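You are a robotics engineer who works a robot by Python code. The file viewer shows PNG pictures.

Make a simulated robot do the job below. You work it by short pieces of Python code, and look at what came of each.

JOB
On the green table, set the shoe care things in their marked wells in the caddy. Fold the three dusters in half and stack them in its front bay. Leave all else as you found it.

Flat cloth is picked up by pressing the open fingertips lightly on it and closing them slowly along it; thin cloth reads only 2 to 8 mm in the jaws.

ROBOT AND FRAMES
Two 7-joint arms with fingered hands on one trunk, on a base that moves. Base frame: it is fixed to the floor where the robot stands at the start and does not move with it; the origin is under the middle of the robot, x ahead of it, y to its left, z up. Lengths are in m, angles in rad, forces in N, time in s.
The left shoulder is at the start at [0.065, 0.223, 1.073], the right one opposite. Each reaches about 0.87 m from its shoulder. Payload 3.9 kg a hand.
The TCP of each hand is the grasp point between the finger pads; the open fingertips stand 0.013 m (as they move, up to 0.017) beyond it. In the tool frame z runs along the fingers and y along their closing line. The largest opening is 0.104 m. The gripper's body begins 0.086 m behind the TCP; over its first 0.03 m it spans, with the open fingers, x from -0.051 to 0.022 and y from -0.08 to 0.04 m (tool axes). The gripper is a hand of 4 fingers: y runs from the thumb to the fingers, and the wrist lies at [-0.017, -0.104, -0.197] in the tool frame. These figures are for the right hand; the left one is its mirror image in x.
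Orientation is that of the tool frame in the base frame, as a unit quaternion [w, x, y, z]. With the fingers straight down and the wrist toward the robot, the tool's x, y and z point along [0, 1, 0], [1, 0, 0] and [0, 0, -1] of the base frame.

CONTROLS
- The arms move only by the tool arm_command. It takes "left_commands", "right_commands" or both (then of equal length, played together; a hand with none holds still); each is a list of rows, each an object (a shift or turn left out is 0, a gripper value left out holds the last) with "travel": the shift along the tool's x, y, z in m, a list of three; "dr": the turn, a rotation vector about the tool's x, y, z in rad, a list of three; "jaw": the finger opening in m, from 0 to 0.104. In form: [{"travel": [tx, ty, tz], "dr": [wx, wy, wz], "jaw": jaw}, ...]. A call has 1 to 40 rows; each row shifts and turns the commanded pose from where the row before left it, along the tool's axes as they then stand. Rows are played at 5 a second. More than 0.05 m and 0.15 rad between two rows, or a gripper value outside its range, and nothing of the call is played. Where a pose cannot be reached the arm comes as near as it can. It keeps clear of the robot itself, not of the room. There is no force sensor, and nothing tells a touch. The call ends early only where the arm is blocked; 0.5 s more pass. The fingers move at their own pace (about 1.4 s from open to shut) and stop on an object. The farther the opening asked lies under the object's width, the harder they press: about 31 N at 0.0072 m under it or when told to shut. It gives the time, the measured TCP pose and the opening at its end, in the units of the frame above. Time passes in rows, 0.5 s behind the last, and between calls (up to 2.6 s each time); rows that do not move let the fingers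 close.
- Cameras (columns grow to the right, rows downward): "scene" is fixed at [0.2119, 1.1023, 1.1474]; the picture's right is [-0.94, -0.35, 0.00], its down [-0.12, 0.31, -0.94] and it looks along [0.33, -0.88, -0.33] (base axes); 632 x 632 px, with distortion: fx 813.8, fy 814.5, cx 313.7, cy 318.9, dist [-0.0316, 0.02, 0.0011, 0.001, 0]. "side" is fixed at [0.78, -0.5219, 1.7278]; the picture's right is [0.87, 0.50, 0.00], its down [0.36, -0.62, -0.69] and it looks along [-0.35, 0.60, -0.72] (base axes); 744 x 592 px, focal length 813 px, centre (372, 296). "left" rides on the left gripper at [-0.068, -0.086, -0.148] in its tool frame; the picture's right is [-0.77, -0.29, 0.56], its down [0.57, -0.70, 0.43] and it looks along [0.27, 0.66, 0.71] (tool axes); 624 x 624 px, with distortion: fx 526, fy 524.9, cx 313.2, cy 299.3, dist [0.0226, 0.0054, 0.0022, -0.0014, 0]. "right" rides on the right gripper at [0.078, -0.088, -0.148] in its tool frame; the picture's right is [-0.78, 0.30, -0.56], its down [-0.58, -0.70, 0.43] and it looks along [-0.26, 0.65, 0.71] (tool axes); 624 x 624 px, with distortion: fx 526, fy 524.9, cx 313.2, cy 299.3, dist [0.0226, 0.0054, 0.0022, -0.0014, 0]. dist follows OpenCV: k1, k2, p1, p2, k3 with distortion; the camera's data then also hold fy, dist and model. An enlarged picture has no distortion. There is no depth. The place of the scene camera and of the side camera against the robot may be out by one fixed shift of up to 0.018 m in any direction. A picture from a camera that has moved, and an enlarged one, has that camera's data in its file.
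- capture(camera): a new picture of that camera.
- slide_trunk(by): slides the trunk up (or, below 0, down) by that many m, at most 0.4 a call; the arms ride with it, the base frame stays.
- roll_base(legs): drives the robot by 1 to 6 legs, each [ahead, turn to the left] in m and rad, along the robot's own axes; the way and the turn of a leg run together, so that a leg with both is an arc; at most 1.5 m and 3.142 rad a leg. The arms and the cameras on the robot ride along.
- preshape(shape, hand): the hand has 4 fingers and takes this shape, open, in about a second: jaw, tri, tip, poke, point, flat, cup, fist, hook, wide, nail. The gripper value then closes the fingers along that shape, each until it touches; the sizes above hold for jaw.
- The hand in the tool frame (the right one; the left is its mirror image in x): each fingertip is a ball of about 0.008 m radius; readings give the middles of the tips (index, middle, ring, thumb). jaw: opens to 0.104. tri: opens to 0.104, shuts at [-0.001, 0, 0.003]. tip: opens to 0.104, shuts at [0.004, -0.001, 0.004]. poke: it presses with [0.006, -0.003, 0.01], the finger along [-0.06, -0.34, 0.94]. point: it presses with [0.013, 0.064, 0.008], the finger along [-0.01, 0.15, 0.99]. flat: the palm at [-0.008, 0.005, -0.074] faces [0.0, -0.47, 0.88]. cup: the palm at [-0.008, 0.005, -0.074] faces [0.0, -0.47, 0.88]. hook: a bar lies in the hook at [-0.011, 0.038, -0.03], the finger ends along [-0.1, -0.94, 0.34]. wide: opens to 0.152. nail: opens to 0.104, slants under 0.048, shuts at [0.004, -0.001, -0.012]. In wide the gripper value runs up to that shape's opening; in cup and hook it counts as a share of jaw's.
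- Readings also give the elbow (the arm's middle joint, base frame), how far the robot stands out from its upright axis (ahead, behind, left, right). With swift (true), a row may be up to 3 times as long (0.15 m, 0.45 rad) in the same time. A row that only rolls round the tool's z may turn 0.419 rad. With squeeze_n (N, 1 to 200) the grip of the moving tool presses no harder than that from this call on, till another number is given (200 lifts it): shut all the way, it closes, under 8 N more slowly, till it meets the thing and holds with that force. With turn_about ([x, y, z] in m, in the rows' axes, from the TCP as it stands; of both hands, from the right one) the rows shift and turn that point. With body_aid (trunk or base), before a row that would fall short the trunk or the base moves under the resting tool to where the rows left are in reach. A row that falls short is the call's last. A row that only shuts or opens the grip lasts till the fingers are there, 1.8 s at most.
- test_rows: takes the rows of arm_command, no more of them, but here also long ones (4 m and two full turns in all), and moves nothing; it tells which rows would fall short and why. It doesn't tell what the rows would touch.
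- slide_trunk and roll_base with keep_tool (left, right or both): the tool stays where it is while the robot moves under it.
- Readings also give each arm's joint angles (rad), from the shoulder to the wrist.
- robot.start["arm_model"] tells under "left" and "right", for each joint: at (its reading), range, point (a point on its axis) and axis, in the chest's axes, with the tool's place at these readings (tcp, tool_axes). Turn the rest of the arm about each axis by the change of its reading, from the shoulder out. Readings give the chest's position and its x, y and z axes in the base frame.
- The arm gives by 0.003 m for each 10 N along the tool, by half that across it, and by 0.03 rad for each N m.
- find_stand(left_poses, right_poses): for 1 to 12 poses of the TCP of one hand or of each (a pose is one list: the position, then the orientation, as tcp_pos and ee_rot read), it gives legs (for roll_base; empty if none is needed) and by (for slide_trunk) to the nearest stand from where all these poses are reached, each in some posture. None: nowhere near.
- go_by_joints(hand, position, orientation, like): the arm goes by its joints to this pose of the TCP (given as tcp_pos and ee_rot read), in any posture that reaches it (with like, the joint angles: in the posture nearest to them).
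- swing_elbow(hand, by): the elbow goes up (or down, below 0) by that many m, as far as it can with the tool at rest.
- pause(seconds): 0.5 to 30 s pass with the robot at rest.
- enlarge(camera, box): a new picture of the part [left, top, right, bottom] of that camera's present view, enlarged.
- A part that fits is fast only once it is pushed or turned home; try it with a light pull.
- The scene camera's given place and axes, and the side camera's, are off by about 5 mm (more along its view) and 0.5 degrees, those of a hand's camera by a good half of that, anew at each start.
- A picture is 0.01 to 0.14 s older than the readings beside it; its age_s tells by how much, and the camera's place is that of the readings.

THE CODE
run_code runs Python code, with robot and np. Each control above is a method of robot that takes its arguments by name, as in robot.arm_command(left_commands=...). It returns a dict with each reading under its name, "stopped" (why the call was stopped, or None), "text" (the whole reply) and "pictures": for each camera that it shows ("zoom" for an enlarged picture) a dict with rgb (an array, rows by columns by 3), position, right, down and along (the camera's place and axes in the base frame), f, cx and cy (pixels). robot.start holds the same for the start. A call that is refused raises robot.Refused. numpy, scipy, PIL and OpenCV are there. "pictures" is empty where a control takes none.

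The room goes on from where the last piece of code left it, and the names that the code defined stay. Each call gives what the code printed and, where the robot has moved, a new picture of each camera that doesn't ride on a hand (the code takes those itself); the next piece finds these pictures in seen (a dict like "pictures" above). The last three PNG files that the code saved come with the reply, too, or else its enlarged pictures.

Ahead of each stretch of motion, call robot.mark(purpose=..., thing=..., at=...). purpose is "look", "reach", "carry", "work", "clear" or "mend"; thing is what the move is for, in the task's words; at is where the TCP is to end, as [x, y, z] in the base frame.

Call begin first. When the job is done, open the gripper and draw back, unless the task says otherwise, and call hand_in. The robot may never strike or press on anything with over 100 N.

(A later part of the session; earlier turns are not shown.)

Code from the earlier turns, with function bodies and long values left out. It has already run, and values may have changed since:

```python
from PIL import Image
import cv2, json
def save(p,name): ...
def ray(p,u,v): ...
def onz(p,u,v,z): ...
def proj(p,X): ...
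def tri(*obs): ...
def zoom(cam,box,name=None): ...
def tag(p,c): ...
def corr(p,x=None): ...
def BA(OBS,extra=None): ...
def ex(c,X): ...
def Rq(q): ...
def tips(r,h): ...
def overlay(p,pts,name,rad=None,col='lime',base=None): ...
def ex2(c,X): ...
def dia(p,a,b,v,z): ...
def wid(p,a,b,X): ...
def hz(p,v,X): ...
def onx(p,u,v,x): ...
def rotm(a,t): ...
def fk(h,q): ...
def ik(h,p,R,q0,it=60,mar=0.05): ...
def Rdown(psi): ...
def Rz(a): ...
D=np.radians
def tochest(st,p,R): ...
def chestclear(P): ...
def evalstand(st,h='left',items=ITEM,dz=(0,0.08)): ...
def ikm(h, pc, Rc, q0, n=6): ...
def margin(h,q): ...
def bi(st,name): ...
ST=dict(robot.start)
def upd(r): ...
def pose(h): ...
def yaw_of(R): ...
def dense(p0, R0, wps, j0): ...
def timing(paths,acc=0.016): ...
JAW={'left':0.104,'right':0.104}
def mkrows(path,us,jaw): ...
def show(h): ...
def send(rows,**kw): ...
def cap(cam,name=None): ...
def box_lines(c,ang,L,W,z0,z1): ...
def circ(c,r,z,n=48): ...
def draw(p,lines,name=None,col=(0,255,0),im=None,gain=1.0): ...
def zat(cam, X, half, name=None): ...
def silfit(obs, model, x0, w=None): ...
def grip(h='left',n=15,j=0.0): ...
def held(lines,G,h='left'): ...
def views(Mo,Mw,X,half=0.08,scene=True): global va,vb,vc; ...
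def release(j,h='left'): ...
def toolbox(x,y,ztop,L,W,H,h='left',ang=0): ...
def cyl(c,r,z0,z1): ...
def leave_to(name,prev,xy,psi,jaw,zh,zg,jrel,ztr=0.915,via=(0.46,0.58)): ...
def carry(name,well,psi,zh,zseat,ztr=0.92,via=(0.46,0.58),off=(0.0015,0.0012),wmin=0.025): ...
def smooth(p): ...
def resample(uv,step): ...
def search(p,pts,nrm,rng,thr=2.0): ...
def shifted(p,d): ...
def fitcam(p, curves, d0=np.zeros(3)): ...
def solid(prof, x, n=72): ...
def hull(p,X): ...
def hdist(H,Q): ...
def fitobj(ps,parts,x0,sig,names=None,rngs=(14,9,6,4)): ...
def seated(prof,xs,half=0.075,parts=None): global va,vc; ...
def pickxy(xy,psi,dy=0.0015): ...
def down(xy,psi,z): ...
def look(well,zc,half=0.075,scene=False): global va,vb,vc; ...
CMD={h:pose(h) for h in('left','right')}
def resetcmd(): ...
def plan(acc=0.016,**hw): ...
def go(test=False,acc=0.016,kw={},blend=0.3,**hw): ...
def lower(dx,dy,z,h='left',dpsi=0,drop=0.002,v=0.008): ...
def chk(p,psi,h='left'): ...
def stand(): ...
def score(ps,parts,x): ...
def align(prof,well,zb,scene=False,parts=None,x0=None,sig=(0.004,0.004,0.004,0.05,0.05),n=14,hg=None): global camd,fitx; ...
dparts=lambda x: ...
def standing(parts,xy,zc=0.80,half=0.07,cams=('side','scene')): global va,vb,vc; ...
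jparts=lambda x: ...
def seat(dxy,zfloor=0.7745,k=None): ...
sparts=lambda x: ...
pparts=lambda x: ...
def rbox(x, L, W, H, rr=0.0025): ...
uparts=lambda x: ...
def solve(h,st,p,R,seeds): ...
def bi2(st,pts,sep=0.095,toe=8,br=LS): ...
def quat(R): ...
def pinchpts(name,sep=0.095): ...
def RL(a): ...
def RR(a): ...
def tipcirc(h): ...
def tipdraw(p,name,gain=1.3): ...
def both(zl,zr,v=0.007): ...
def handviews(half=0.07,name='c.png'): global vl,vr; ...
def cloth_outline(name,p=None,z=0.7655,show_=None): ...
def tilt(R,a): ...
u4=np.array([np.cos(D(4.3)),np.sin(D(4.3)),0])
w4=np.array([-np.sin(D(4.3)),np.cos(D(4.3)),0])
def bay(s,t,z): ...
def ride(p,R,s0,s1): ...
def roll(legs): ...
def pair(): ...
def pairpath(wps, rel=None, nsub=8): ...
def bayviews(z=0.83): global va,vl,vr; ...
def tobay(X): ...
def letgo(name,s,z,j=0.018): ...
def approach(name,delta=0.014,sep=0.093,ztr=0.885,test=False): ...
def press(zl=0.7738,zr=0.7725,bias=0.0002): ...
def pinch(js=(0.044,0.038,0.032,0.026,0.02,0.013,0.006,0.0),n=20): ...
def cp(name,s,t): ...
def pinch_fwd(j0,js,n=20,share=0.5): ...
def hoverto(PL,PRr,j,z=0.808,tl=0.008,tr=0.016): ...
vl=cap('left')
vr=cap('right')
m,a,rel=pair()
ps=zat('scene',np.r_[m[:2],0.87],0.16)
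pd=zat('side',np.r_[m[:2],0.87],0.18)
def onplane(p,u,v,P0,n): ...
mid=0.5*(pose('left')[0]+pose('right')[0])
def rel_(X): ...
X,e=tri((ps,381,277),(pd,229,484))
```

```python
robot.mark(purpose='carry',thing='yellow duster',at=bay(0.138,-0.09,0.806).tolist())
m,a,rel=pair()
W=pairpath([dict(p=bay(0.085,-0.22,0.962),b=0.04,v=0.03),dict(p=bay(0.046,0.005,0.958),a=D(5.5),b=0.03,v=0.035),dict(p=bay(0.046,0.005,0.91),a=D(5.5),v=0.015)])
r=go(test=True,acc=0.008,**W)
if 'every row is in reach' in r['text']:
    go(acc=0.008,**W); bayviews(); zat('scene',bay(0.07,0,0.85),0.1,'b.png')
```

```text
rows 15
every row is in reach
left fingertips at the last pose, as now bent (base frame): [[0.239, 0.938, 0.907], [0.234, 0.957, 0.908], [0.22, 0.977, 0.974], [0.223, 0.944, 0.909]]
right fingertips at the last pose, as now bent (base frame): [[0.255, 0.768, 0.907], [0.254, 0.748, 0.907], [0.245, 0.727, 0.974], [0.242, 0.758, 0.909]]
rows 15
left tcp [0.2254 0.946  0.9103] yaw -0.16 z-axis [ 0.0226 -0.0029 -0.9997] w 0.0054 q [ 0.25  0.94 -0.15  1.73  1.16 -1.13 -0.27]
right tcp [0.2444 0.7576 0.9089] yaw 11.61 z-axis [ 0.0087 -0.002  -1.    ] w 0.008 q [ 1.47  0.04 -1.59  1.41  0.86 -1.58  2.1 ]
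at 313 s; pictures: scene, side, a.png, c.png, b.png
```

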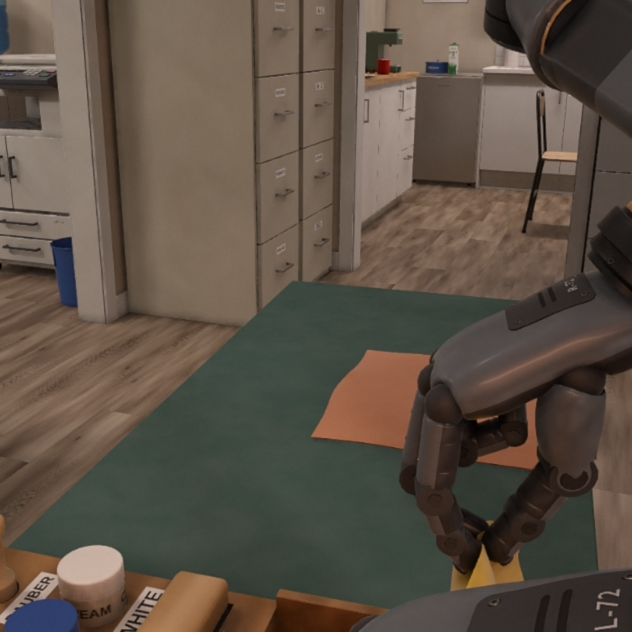

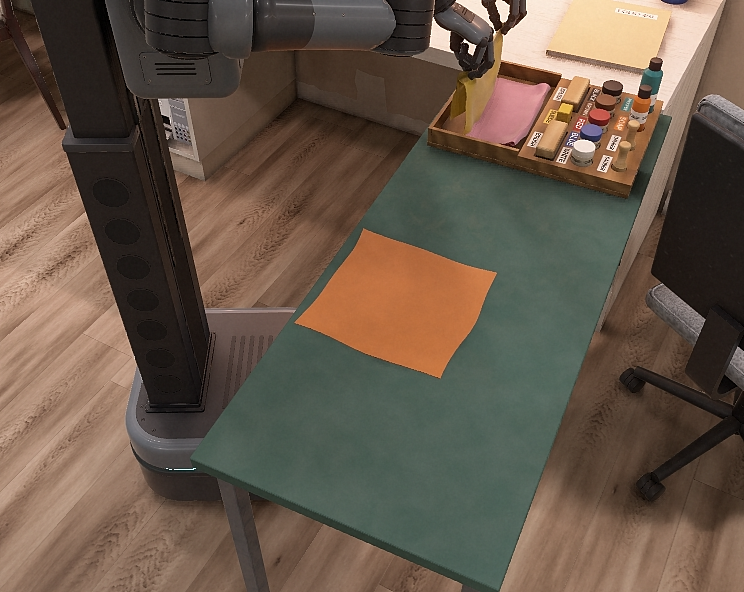

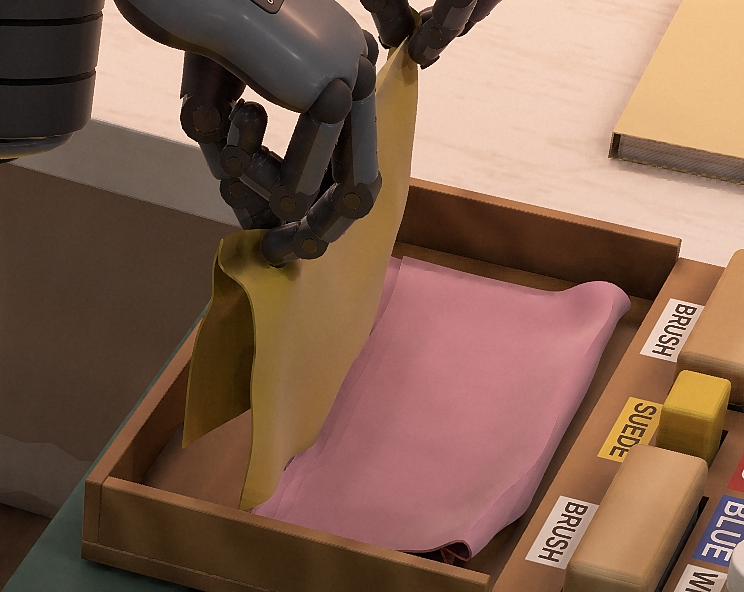

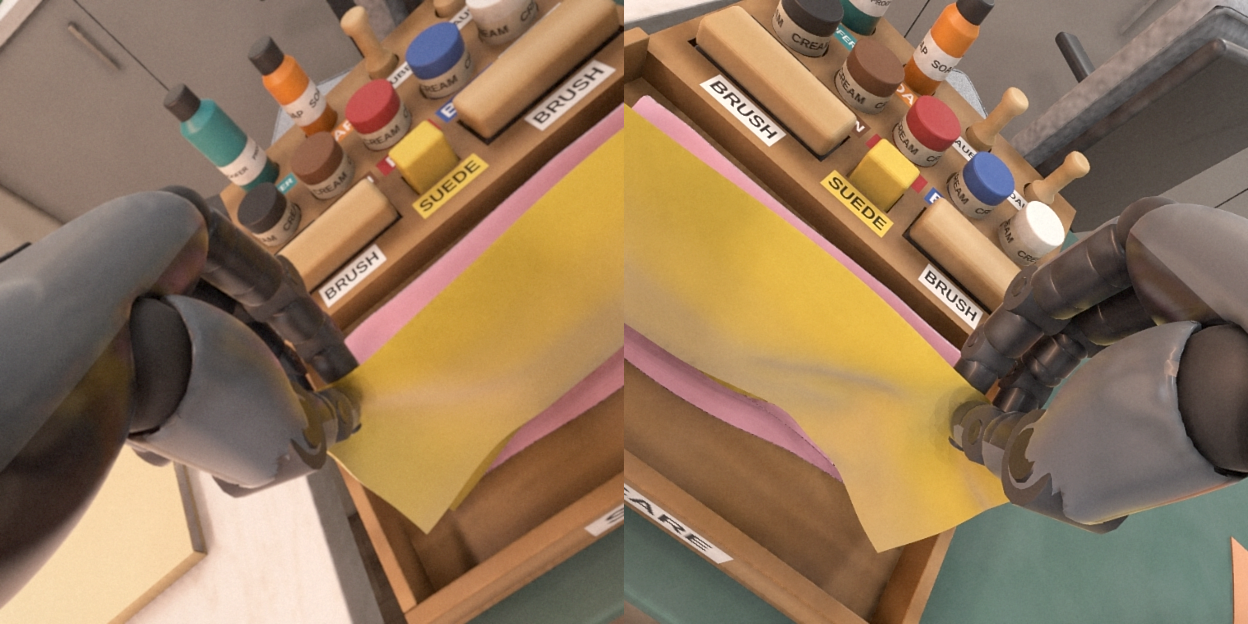

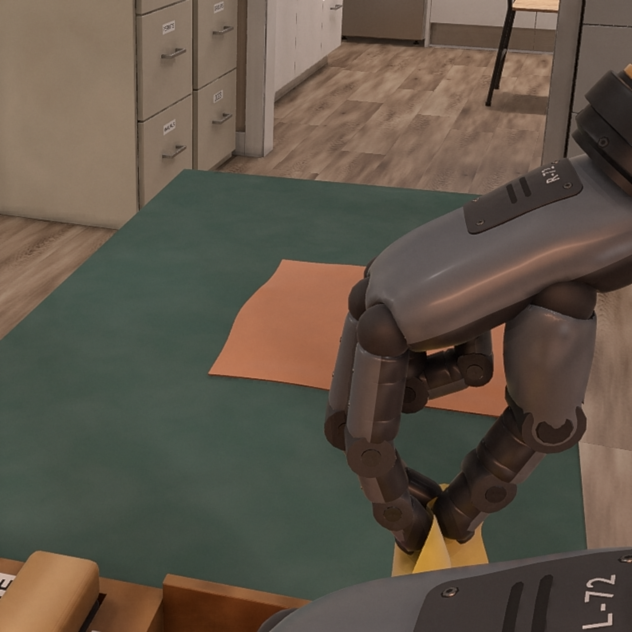

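```python
robot.mark(purpose='work',thing='yellow duster',at=bay(0.138,-0.09,0.806).tolist())
go(acc=0.006,**pairpath([dict(p=bay(0.047,0.005,0.898),v=0.008,b=0.004),dict(p=bay(0.066,0.005,0.889),v=0.009,b=0.006),dict(p=bay(0.076,0.005,0.879),v=0.009,b=0.005),dict(p=bay(0.056,0.005,0.873),v=0.008)]))
bayviews()
```

```text
rows 9
left tcp [0.2362 0.9471 0.8728] yaw -0.16 z-axis [ 0.024  -0.0043 -0.9997] w 0.0054 q [ 0.27  0.89 -0.21  1.64  1.13 -1.06 -0.31]
right tcp [0.2541 0.7582 0.8719] yaw 11.61 z-axis [ 0.0087 -0.002  -1.    ] w 0.008 q [ 1.41  0.01 -1.64  1.33  0.81 -1.51  2.09]
at 316 s; pictures: scene, side, a.png, c.png
```

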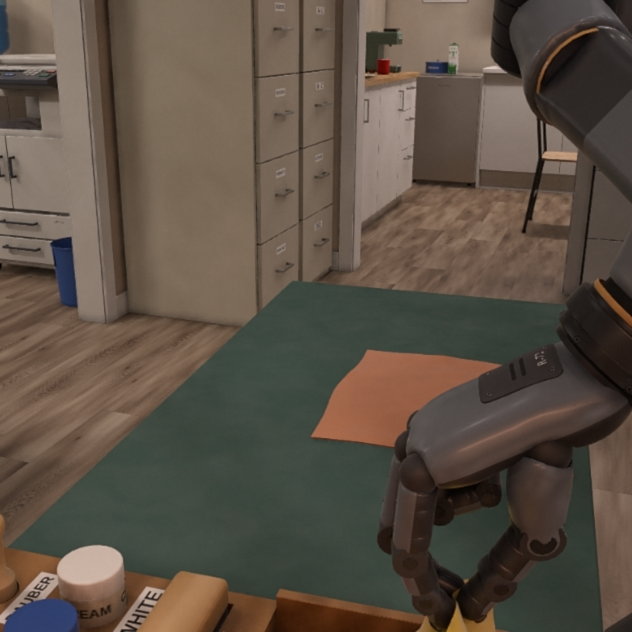

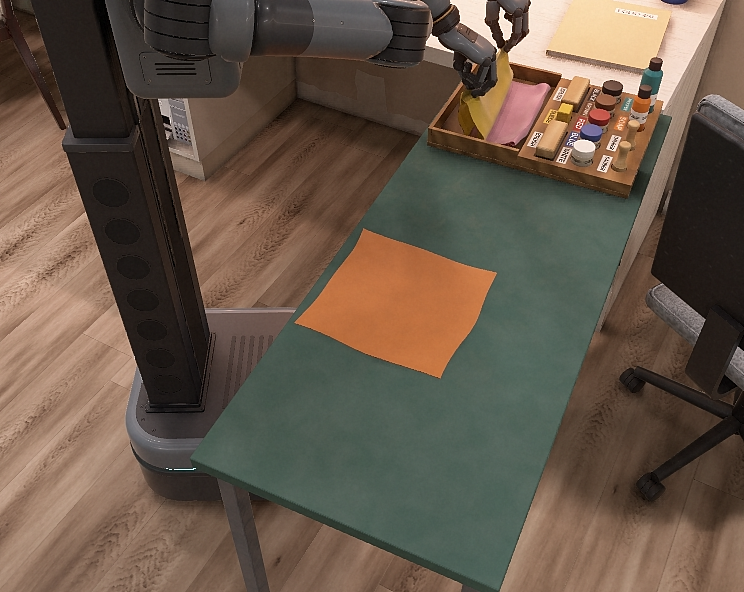

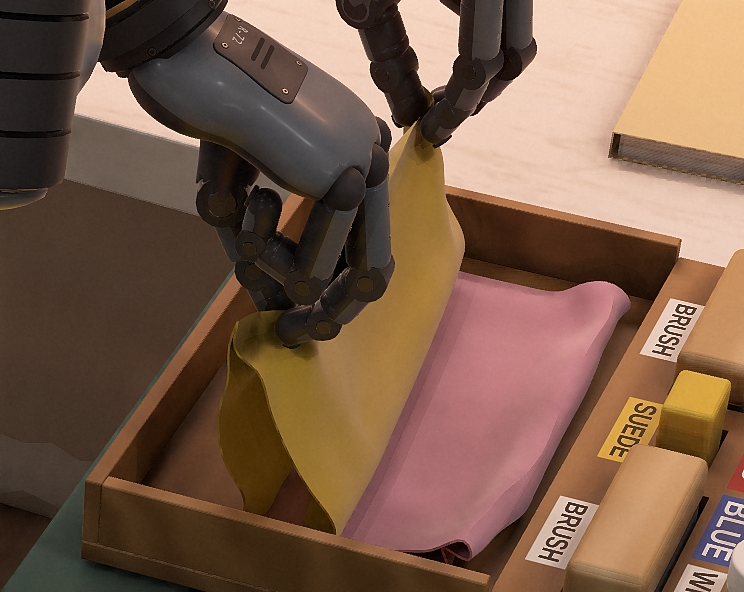

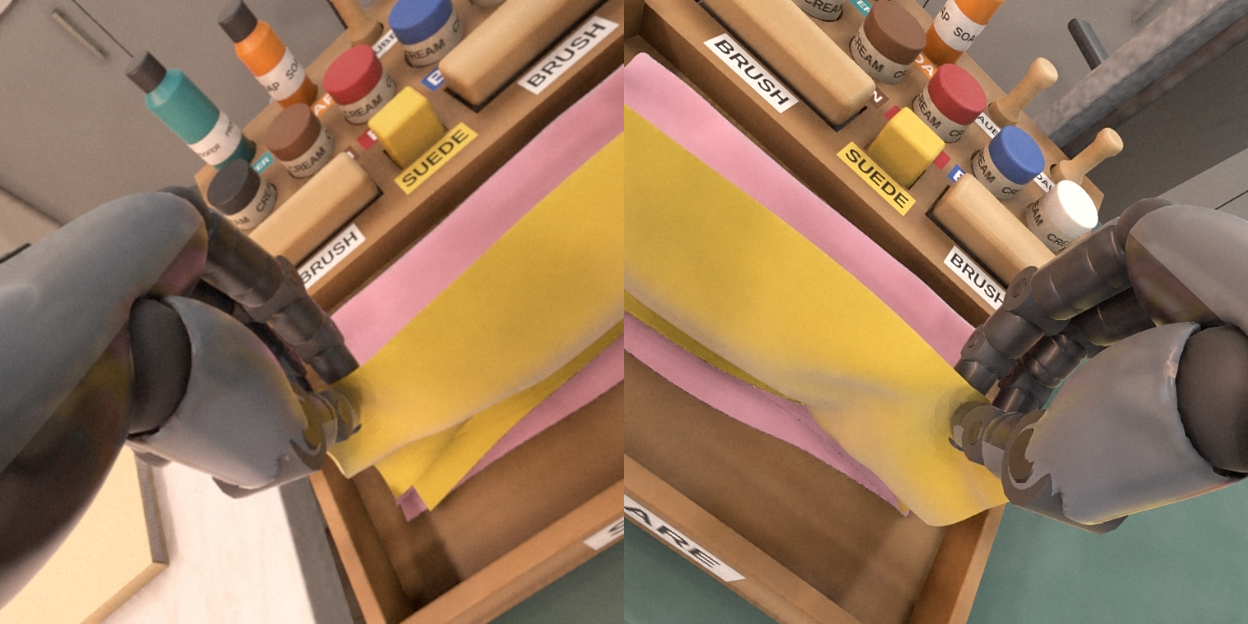

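```python
vl=zat('left',bay(0.05,0.07,0.776),0.08); vr=zat('right',bay(0.05,-0.07,0.776),0.08)
def grid(p,z=0.776):
    im=np.ascontiguousarray(draw(p,[],gain=1.2))
    for s in (0.02,0.04,0.06,0.08):
        uv=proj(corr(p) if False else p,np.array([bay(s,t,z) for t in np.linspace(-0.14,0.14,15)])).astype(int)
        cv2.polylines(im,[uv.reshape(-1,1,2)],False,(0,255,255) if s==0.04 else (255,255,255),1)
    return im
Image.fromarray(np.hstack([grid(vl),grid(vr)])).save('c.png')
va=zat('side',bay(0.07,-0.11,0.80),0.08,'a.png')
```

```text
at 319 s; pictures: c.png, a.png
```

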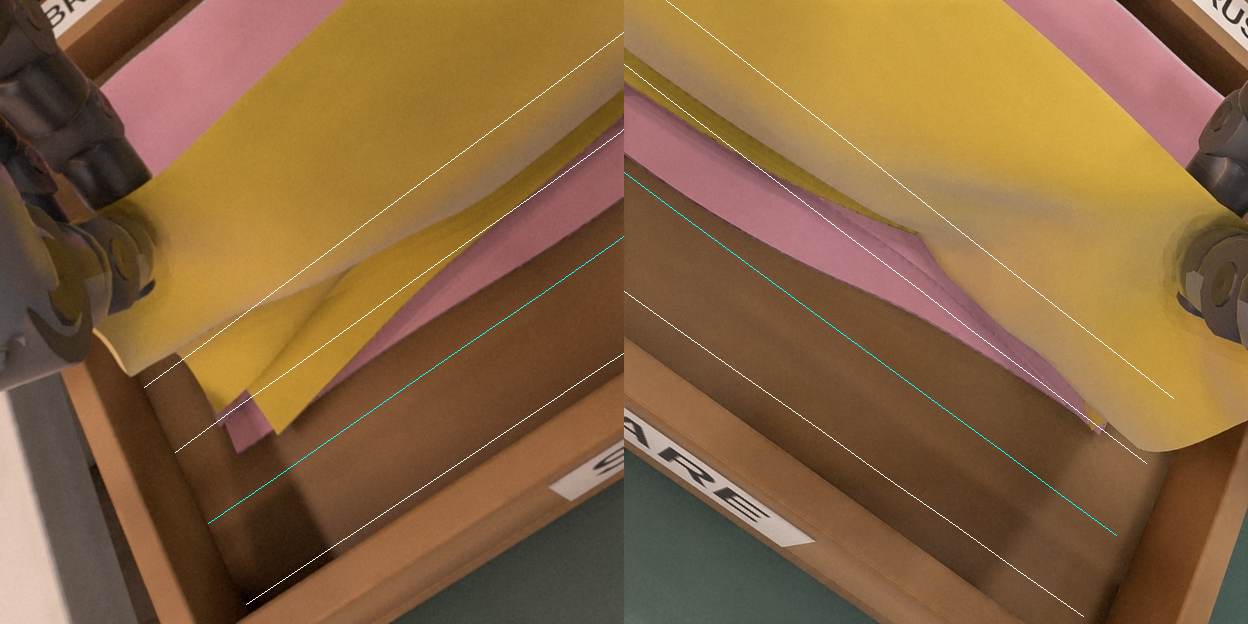

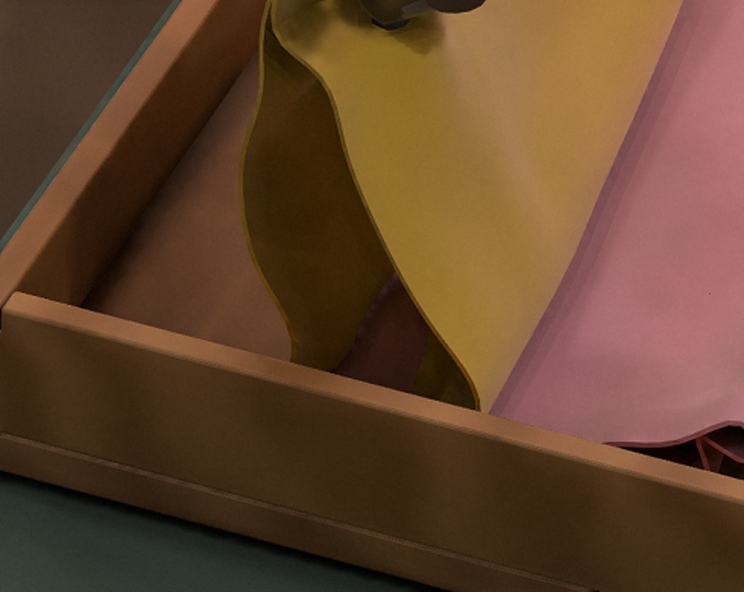

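```python
robot.mark(purpose='mend',thing='yellow duster',at=bay(0.026,-0.09,0.915).tolist())
go(acc=0.006,**pairpath([dict(p=bay(0.052,0.005,0.912),v=0.014,b=0.012),dict(p=bay(0.026,0.005,0.918),v=0.008)]))
bayviews()
vl=zat('left',bay(0.04,0.07,0.776),0.1); vr=zat('right',bay(0.04,-0.07,0.776),0.1)
Image.fromarray(np.hstack([grid(vl,0.783),grid(vr,0.783)])).save('c.png')
```

```text
rows 8
left tcp [0.2061 0.9444 0.918 ] yaw -0.16 z-axis [ 0.024  -0.0043 -0.9997] w 0.0054 q [ 0.18  0.98 -0.09  1.79  1.19 -1.14 -0.27]
right tcp [0.2249 0.7551 0.9174] yaw 11.61 z-axis [ 0.0084  0.0009 -1.    ] w 0.008 q [ 1.48  0.03 -1.57  1.44  0.86 -1.62  2.13]
at 322 s; pictures: scene, side, a.png, c.png
```

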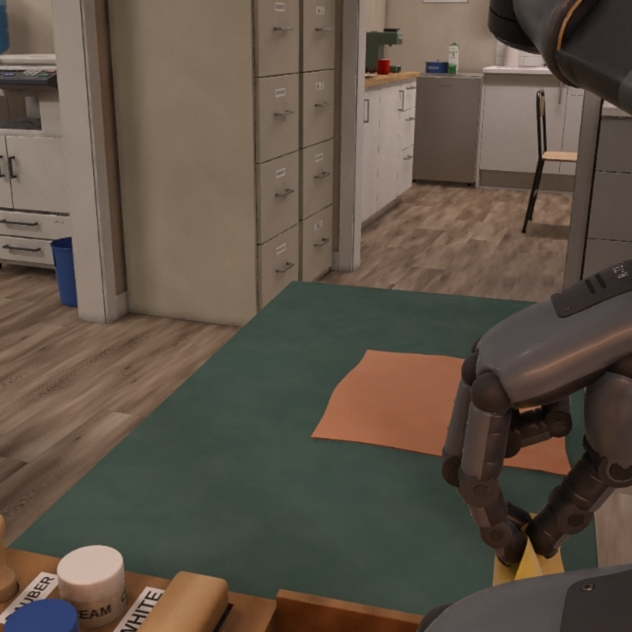

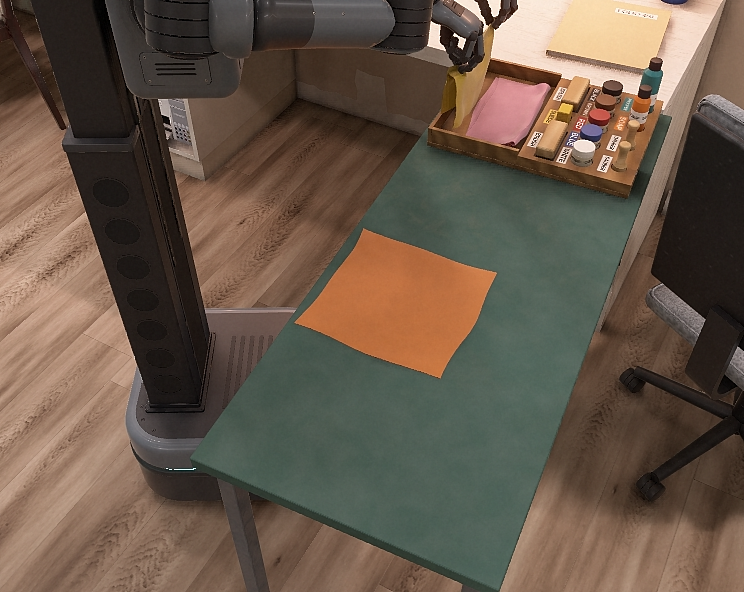

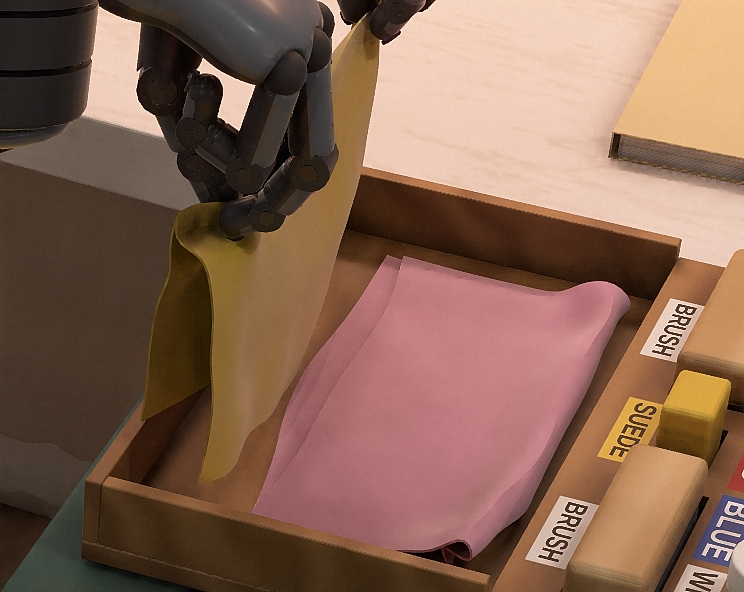

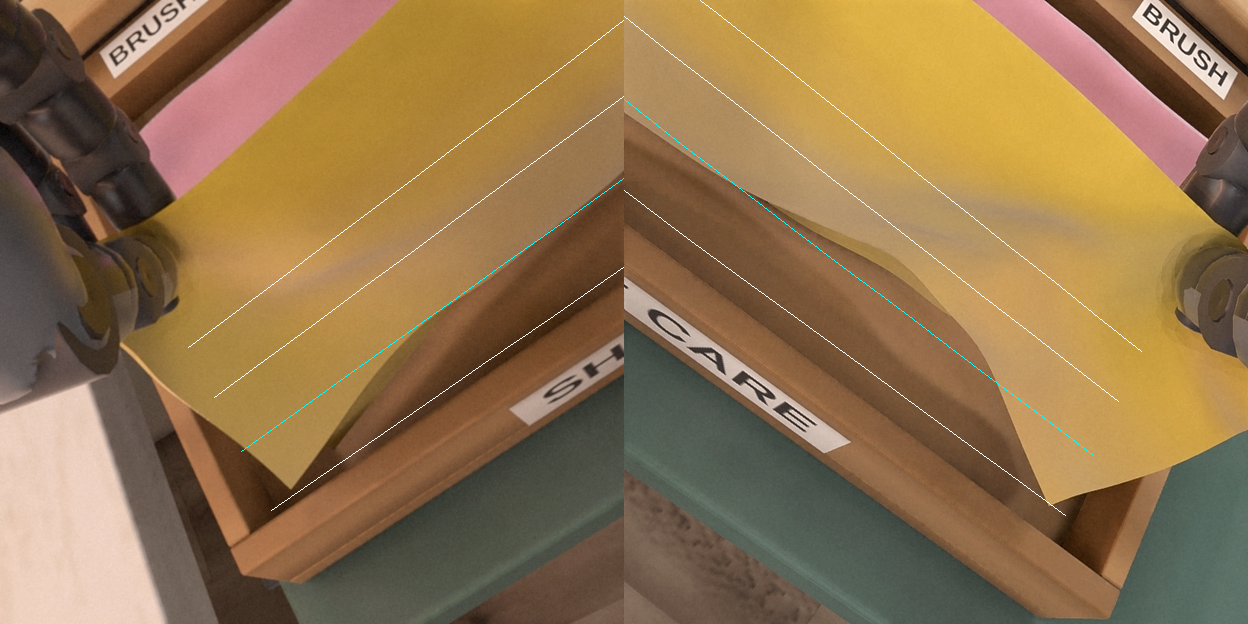

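```python
robot.mark(purpose='work',thing='yellow duster',at=bay(0.134,-0.09,0.805).tolist())
go(acc=0.006,**pairpath([dict(p=bay(0.029,0.005,0.902),v=0.009,b=0.006),dict(p=bay(0.047,0.005,0.882),v=0.009,b=0.008),dict(p=bay(0.078,0.005,0.866),v=0.009)]))
bayviews()
vl=zat('left',bay(0.05,0.07,0.776),0.1); vr=zat('right',bay(0.05,-0.07,0.776),0.1)
Image.fromarray(np.hstack([grid(vl,0.775),grid(vr,0.775)])).save('c.png')
```

```text
rows 10
left tcp [0.258  0.9493 0.8661] yaw -0.16 z-axis [ 0.0226 -0.0057 -0.9997] w 0.0054 q [ 0.34  0.85 -0.25  1.56  1.11 -1.06 -0.32]
right tcp [0.2764 0.7606 0.8654] yaw 11.61 z-axis [ 0.0087 -0.002  -1.    ] w 0.008 q [ 1.41  0.02 -1.66  1.28  0.82 -1.46  2.06]
at 326 s; pictures: scene, side, a.png, c.png
```

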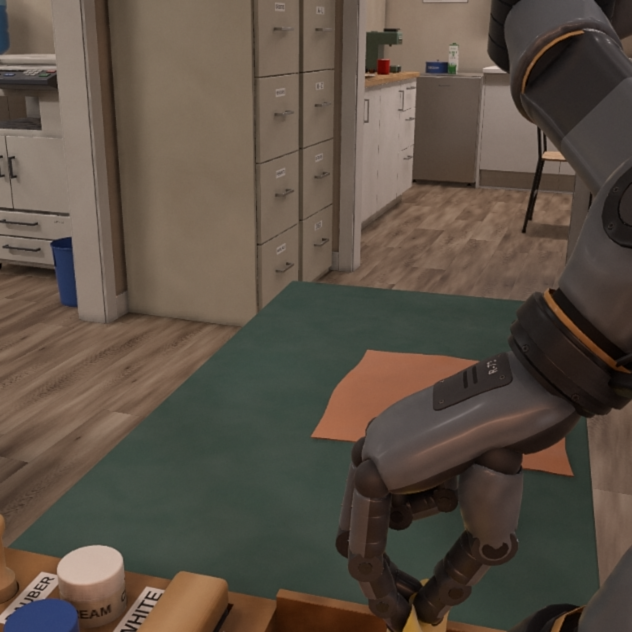

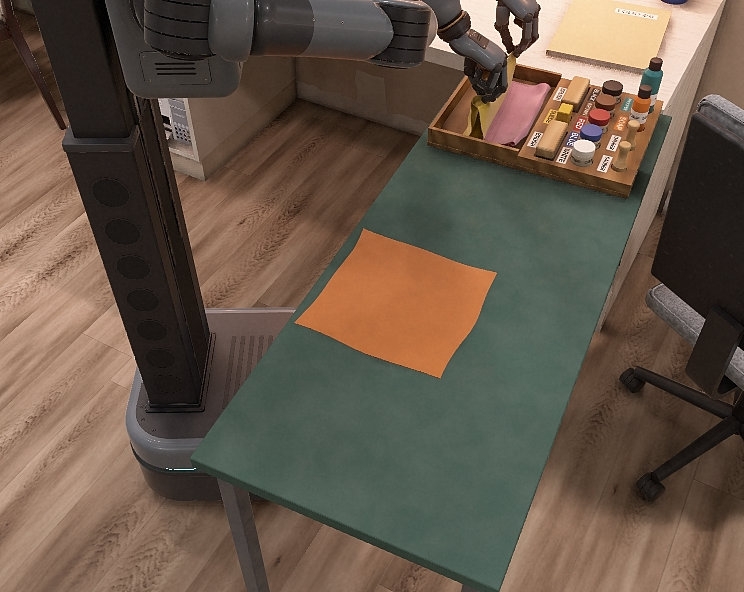

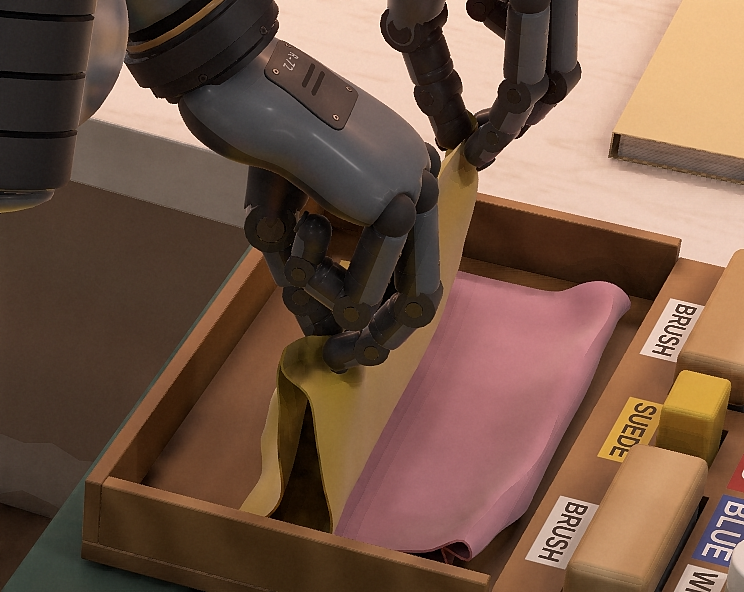

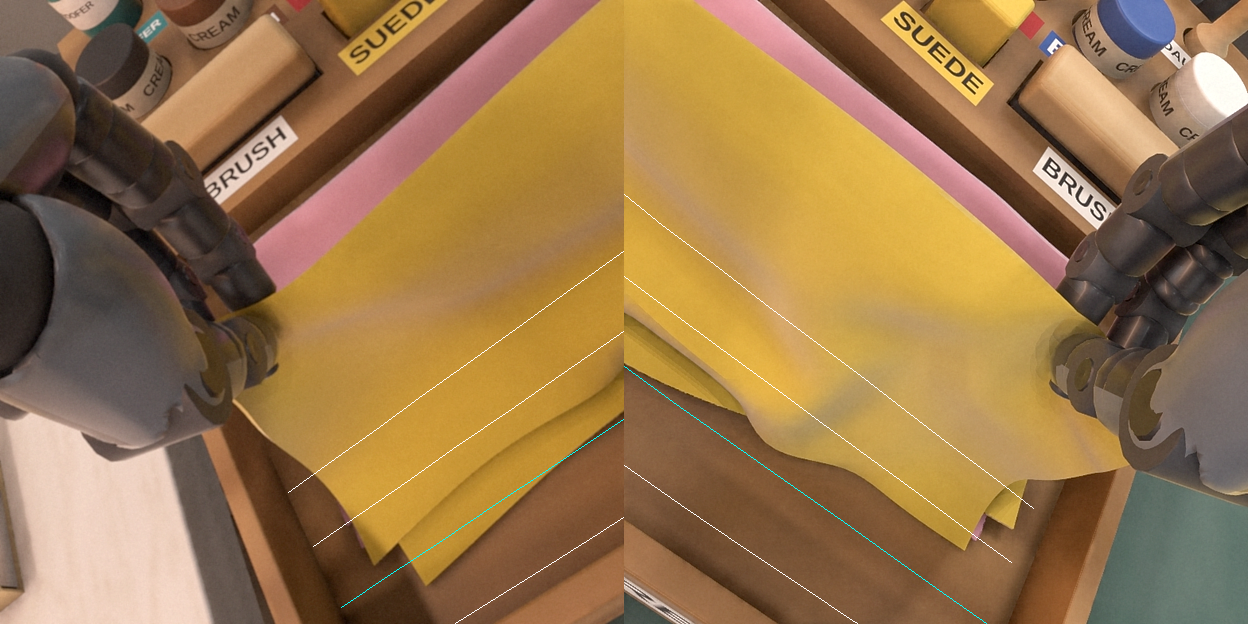

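```python
go(acc=0.006,**pairpath([dict(p=bay(0.102,0.005,0.848),v=0.012,b=0.008),dict(p=bay(0.124,0.005,0.825),v=0.012,b=0.008),dict(p=bay(0.137,0.005,0.807),v=0.008,b=0.003),dict(p=bay(0.143,0.005,0.807),v=0.005)]))
bayviews()
```

```text
rows 10
left tcp [0.3226 0.9555 0.8072] yaw -0.16 z-axis [ 0.0226 -0.0057 -0.9997] w 0.0054 q [ 0.56  0.67 -0.38  1.17  1.08 -0.94 -0.45]
right tcp [0.3417 0.7672 0.8068] yaw 11.61 z-axis [ 0.0087 -0.002  -1.    ] w 0.008 q [ 1.33 -0.05 -1.76  0.96  0.82 -1.23  1.95]
at 331 s; pictures: scene, side, a.png, c.png
```

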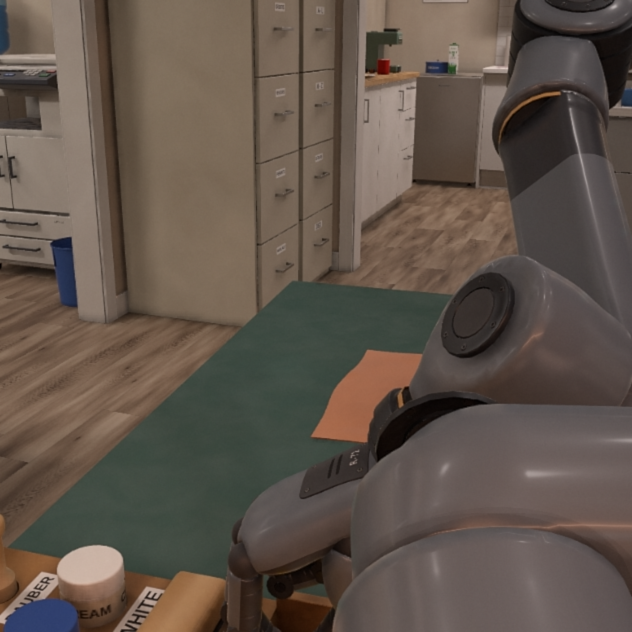

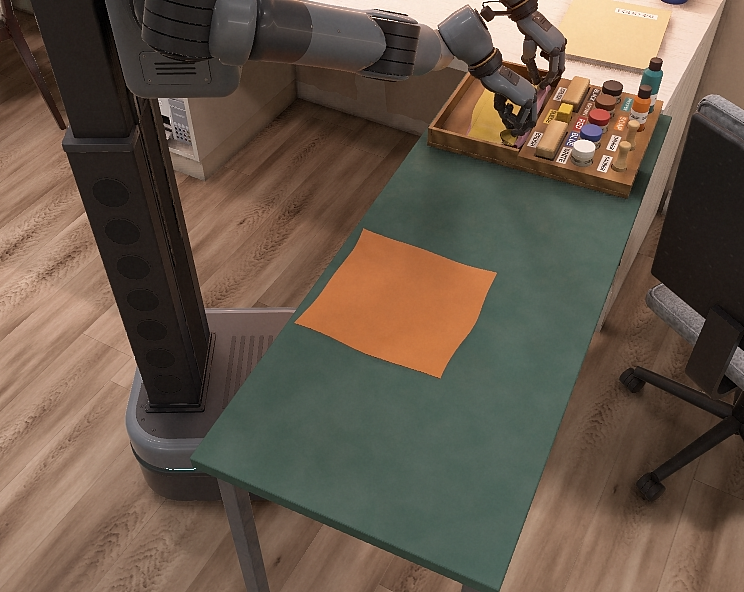

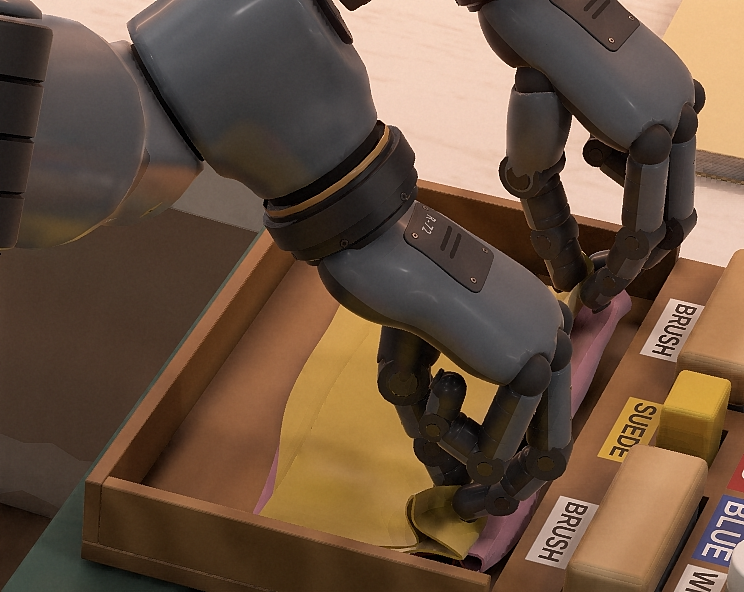

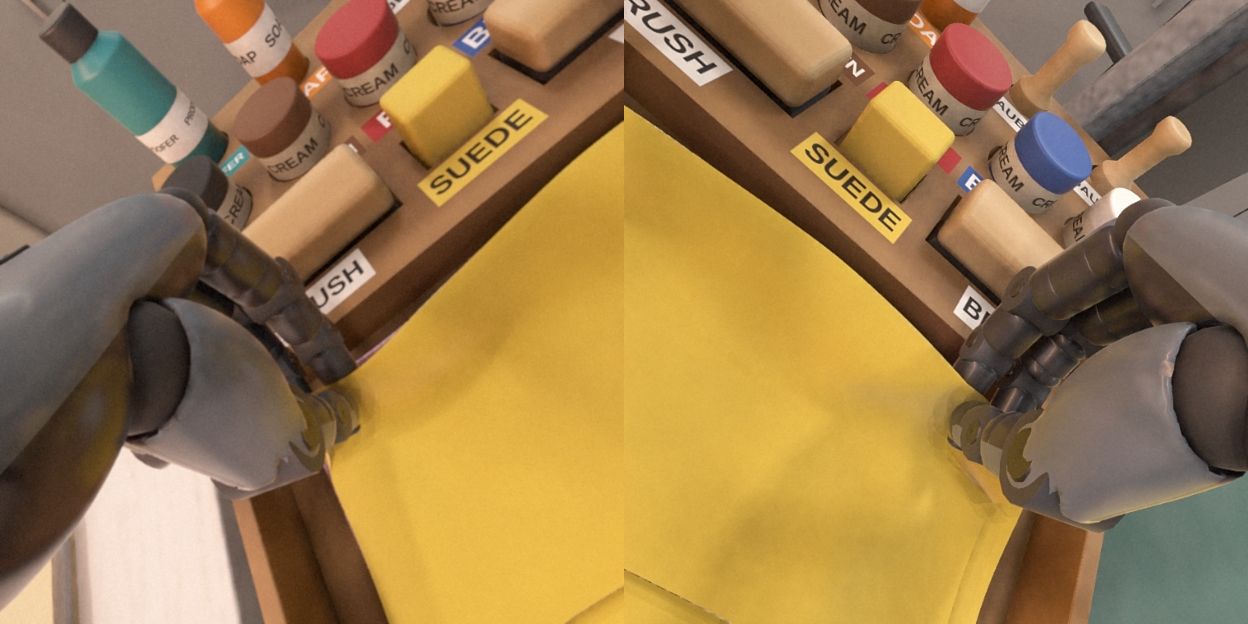

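```python
robot.mark(purpose='clear',thing='yellow duster',at=bay(0.16,-0.09,0.88).tolist())
rows=[{'jaw':0.018},{}]
upd(robot.arm_command(left_commands=rows,right_commands=rows)); JAW['left']=JAW['right']=0.018
go(acc=0.01,**pairpath([dict(p=bay(0.157,0.005,0.819),v=0.01,b=0.008),dict(p=bay(0.160,0.005,0.88),v=0.025)]))
bayviews(0.8)
```

```text
rows 6
left tcp [0.3396 0.9576 0.8809] yaw -0.16 z-axis [ 0.024  -0.0043 -0.9997] w 0.0172 q [ 0.63  0.72 -0.36  1.26  1.07 -1.06 -0.35]
right tcp [0.3577 0.7678 0.8803] yaw 11.61 z-axis [ 0.0087 -0.002  -1.    ] w 0.017 q [ 1.44  0.08 -1.66  1.14  0.87 -1.33  1.91]
at 334 s; pictures: scene, side, a.png, c.png
```

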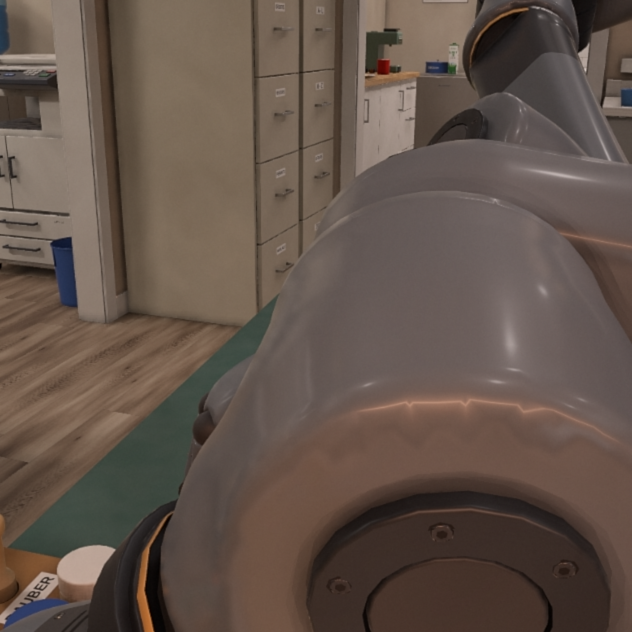

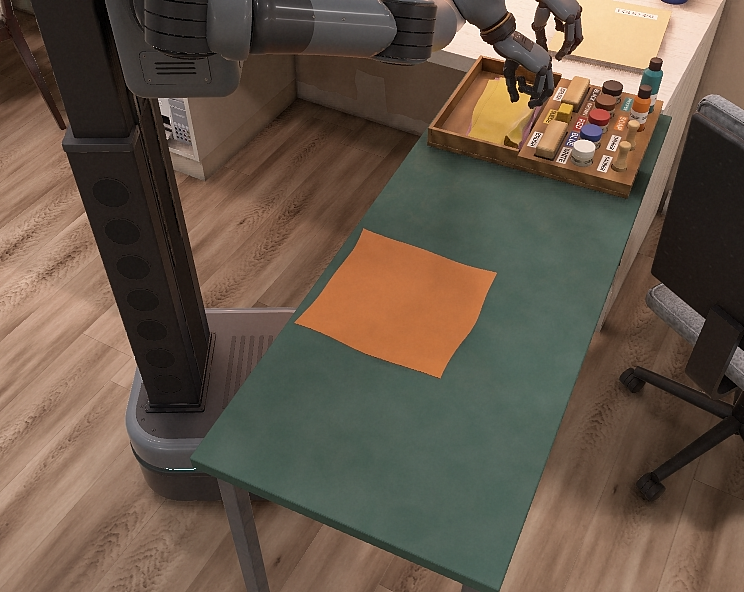

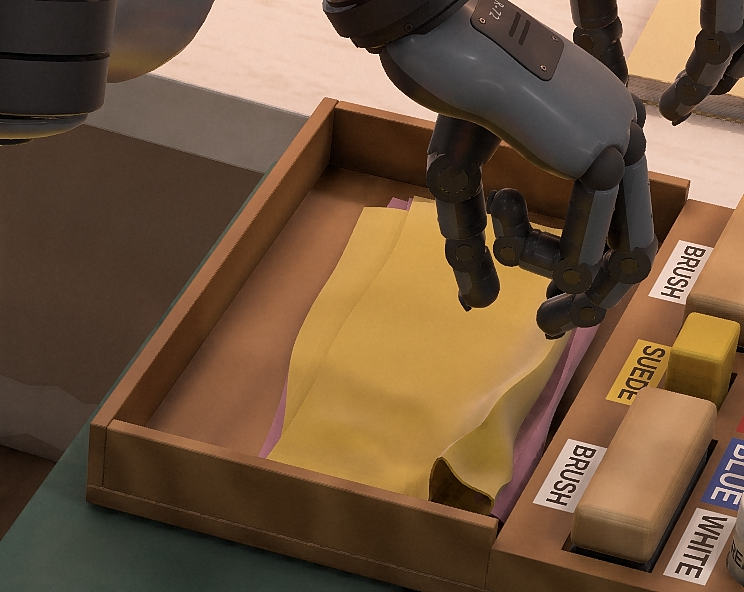

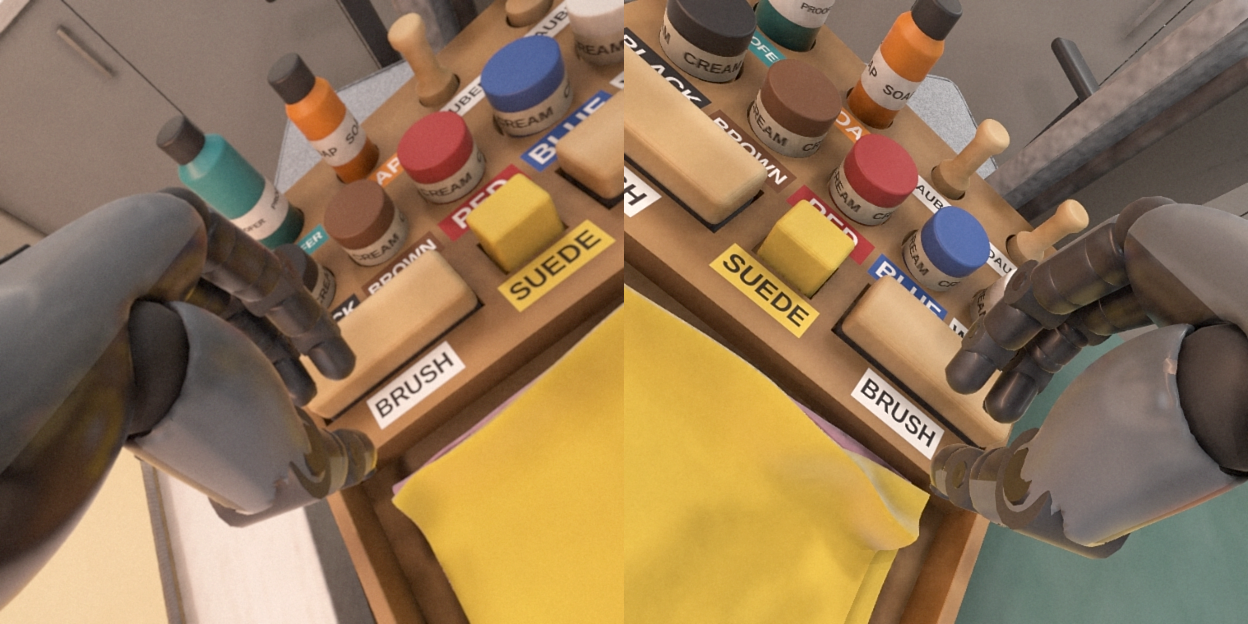

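```python
va=zat('side',bay(0.13,-0.11,0.79),0.065,'a.png'); vr=zat('right',bay(0.13,-0.1,0.79),0.06,'b.png'); vl=zat('left',bay(0.13,-0.1,0.79),0.07,'c.png')
```

```text
at 334 s; pictures: a.png, b.png, c.png
```

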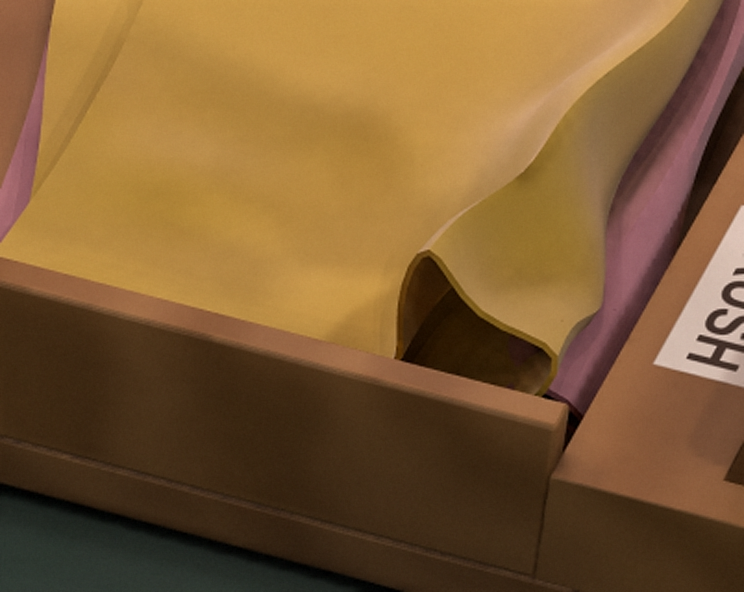

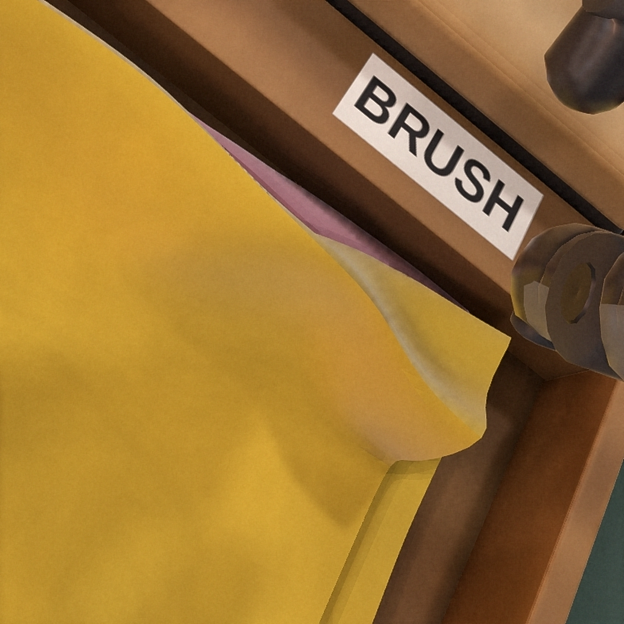

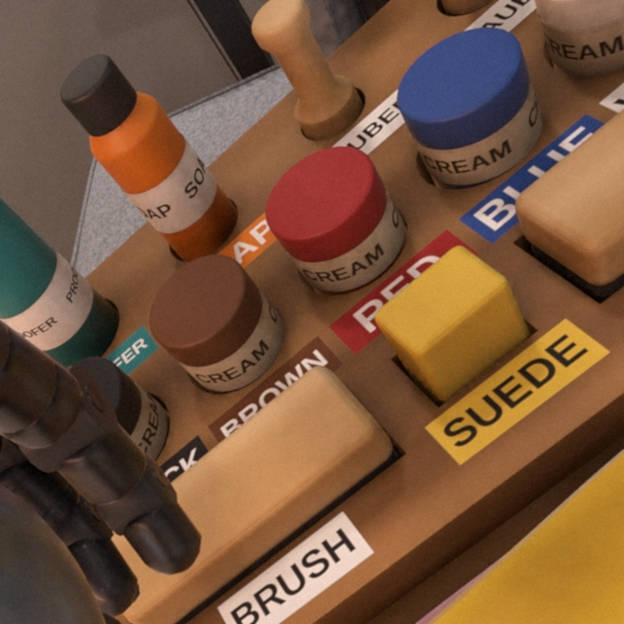

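```python
for nm,a_,b_ in (('apex',(427,252),(483,435)),('far',(556,358),(510,338))):
    X,e=tri((va,*a_),(vr,*b_)); print(nm,tobay(X),e)
X=onz(vr,388,462,0.783); print('base top layer',tobay(X))
print(tobay(pose('right')[0]),[tobay(t) for t in tips(ST,'right')])
```

```text
apex [ 0.1463 -0.1194  0.8153] [0.0018, 0.0018]
far [ 0.1717 -0.1226  0.8025] [0.0024, 0.0024]
base top layer [ 0.1418 -0.1189  0.783 ]
[ 0.1597 -0.0903  0.8803] [array([ 0.1758, -0.0799,  0.8766]), array([ 0.1771, -0.1   ,  0.8774]), array([ 0.1559, -0.1208,  0.9339]), array([ 0.1422, -0.0924,  0.8775])]
at 334 s; pictures: none, as the robot has not moved
```

```python
robot.mark(purpose='mend',thing='yellow duster',at=bay(0.08,-0.098,0.787).tolist())
go(blend=0,acc=0.01,right=[dict(p=bay(0.104,-0.098,0.83),b=0.02,v=0.025),dict(p=bay(0.10,-0.098,0.797),v=0.012,b=0.0),dict(p=bay(0.10,-0.098,0.7865),v=0.005)])
print('short by',pose('right')[0][2]-CMD['right'][0][2],tips(ST,'right')[[0,1,3],2])
va=zat('side',bay(0.10,-0.10,0.79),0.09,'a.png'); vr=zat('right',bay(0.09,-0.09,0.78),0.07,'b.png')
```

```text
rows 10
right tcp [0.2989 0.7547 0.7904] yaw 11.61 z-axis [ 0.0084  0.0009 -1.    ] w 0.0176 q [ 1.29 -0.05 -1.78  1.06  0.76 -1.29  2.06]
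short by 0.0039000000000000146 [0.7867 0.7867 0.7876]
at 336 s; pictures: scene, side, a.png, b.png
```

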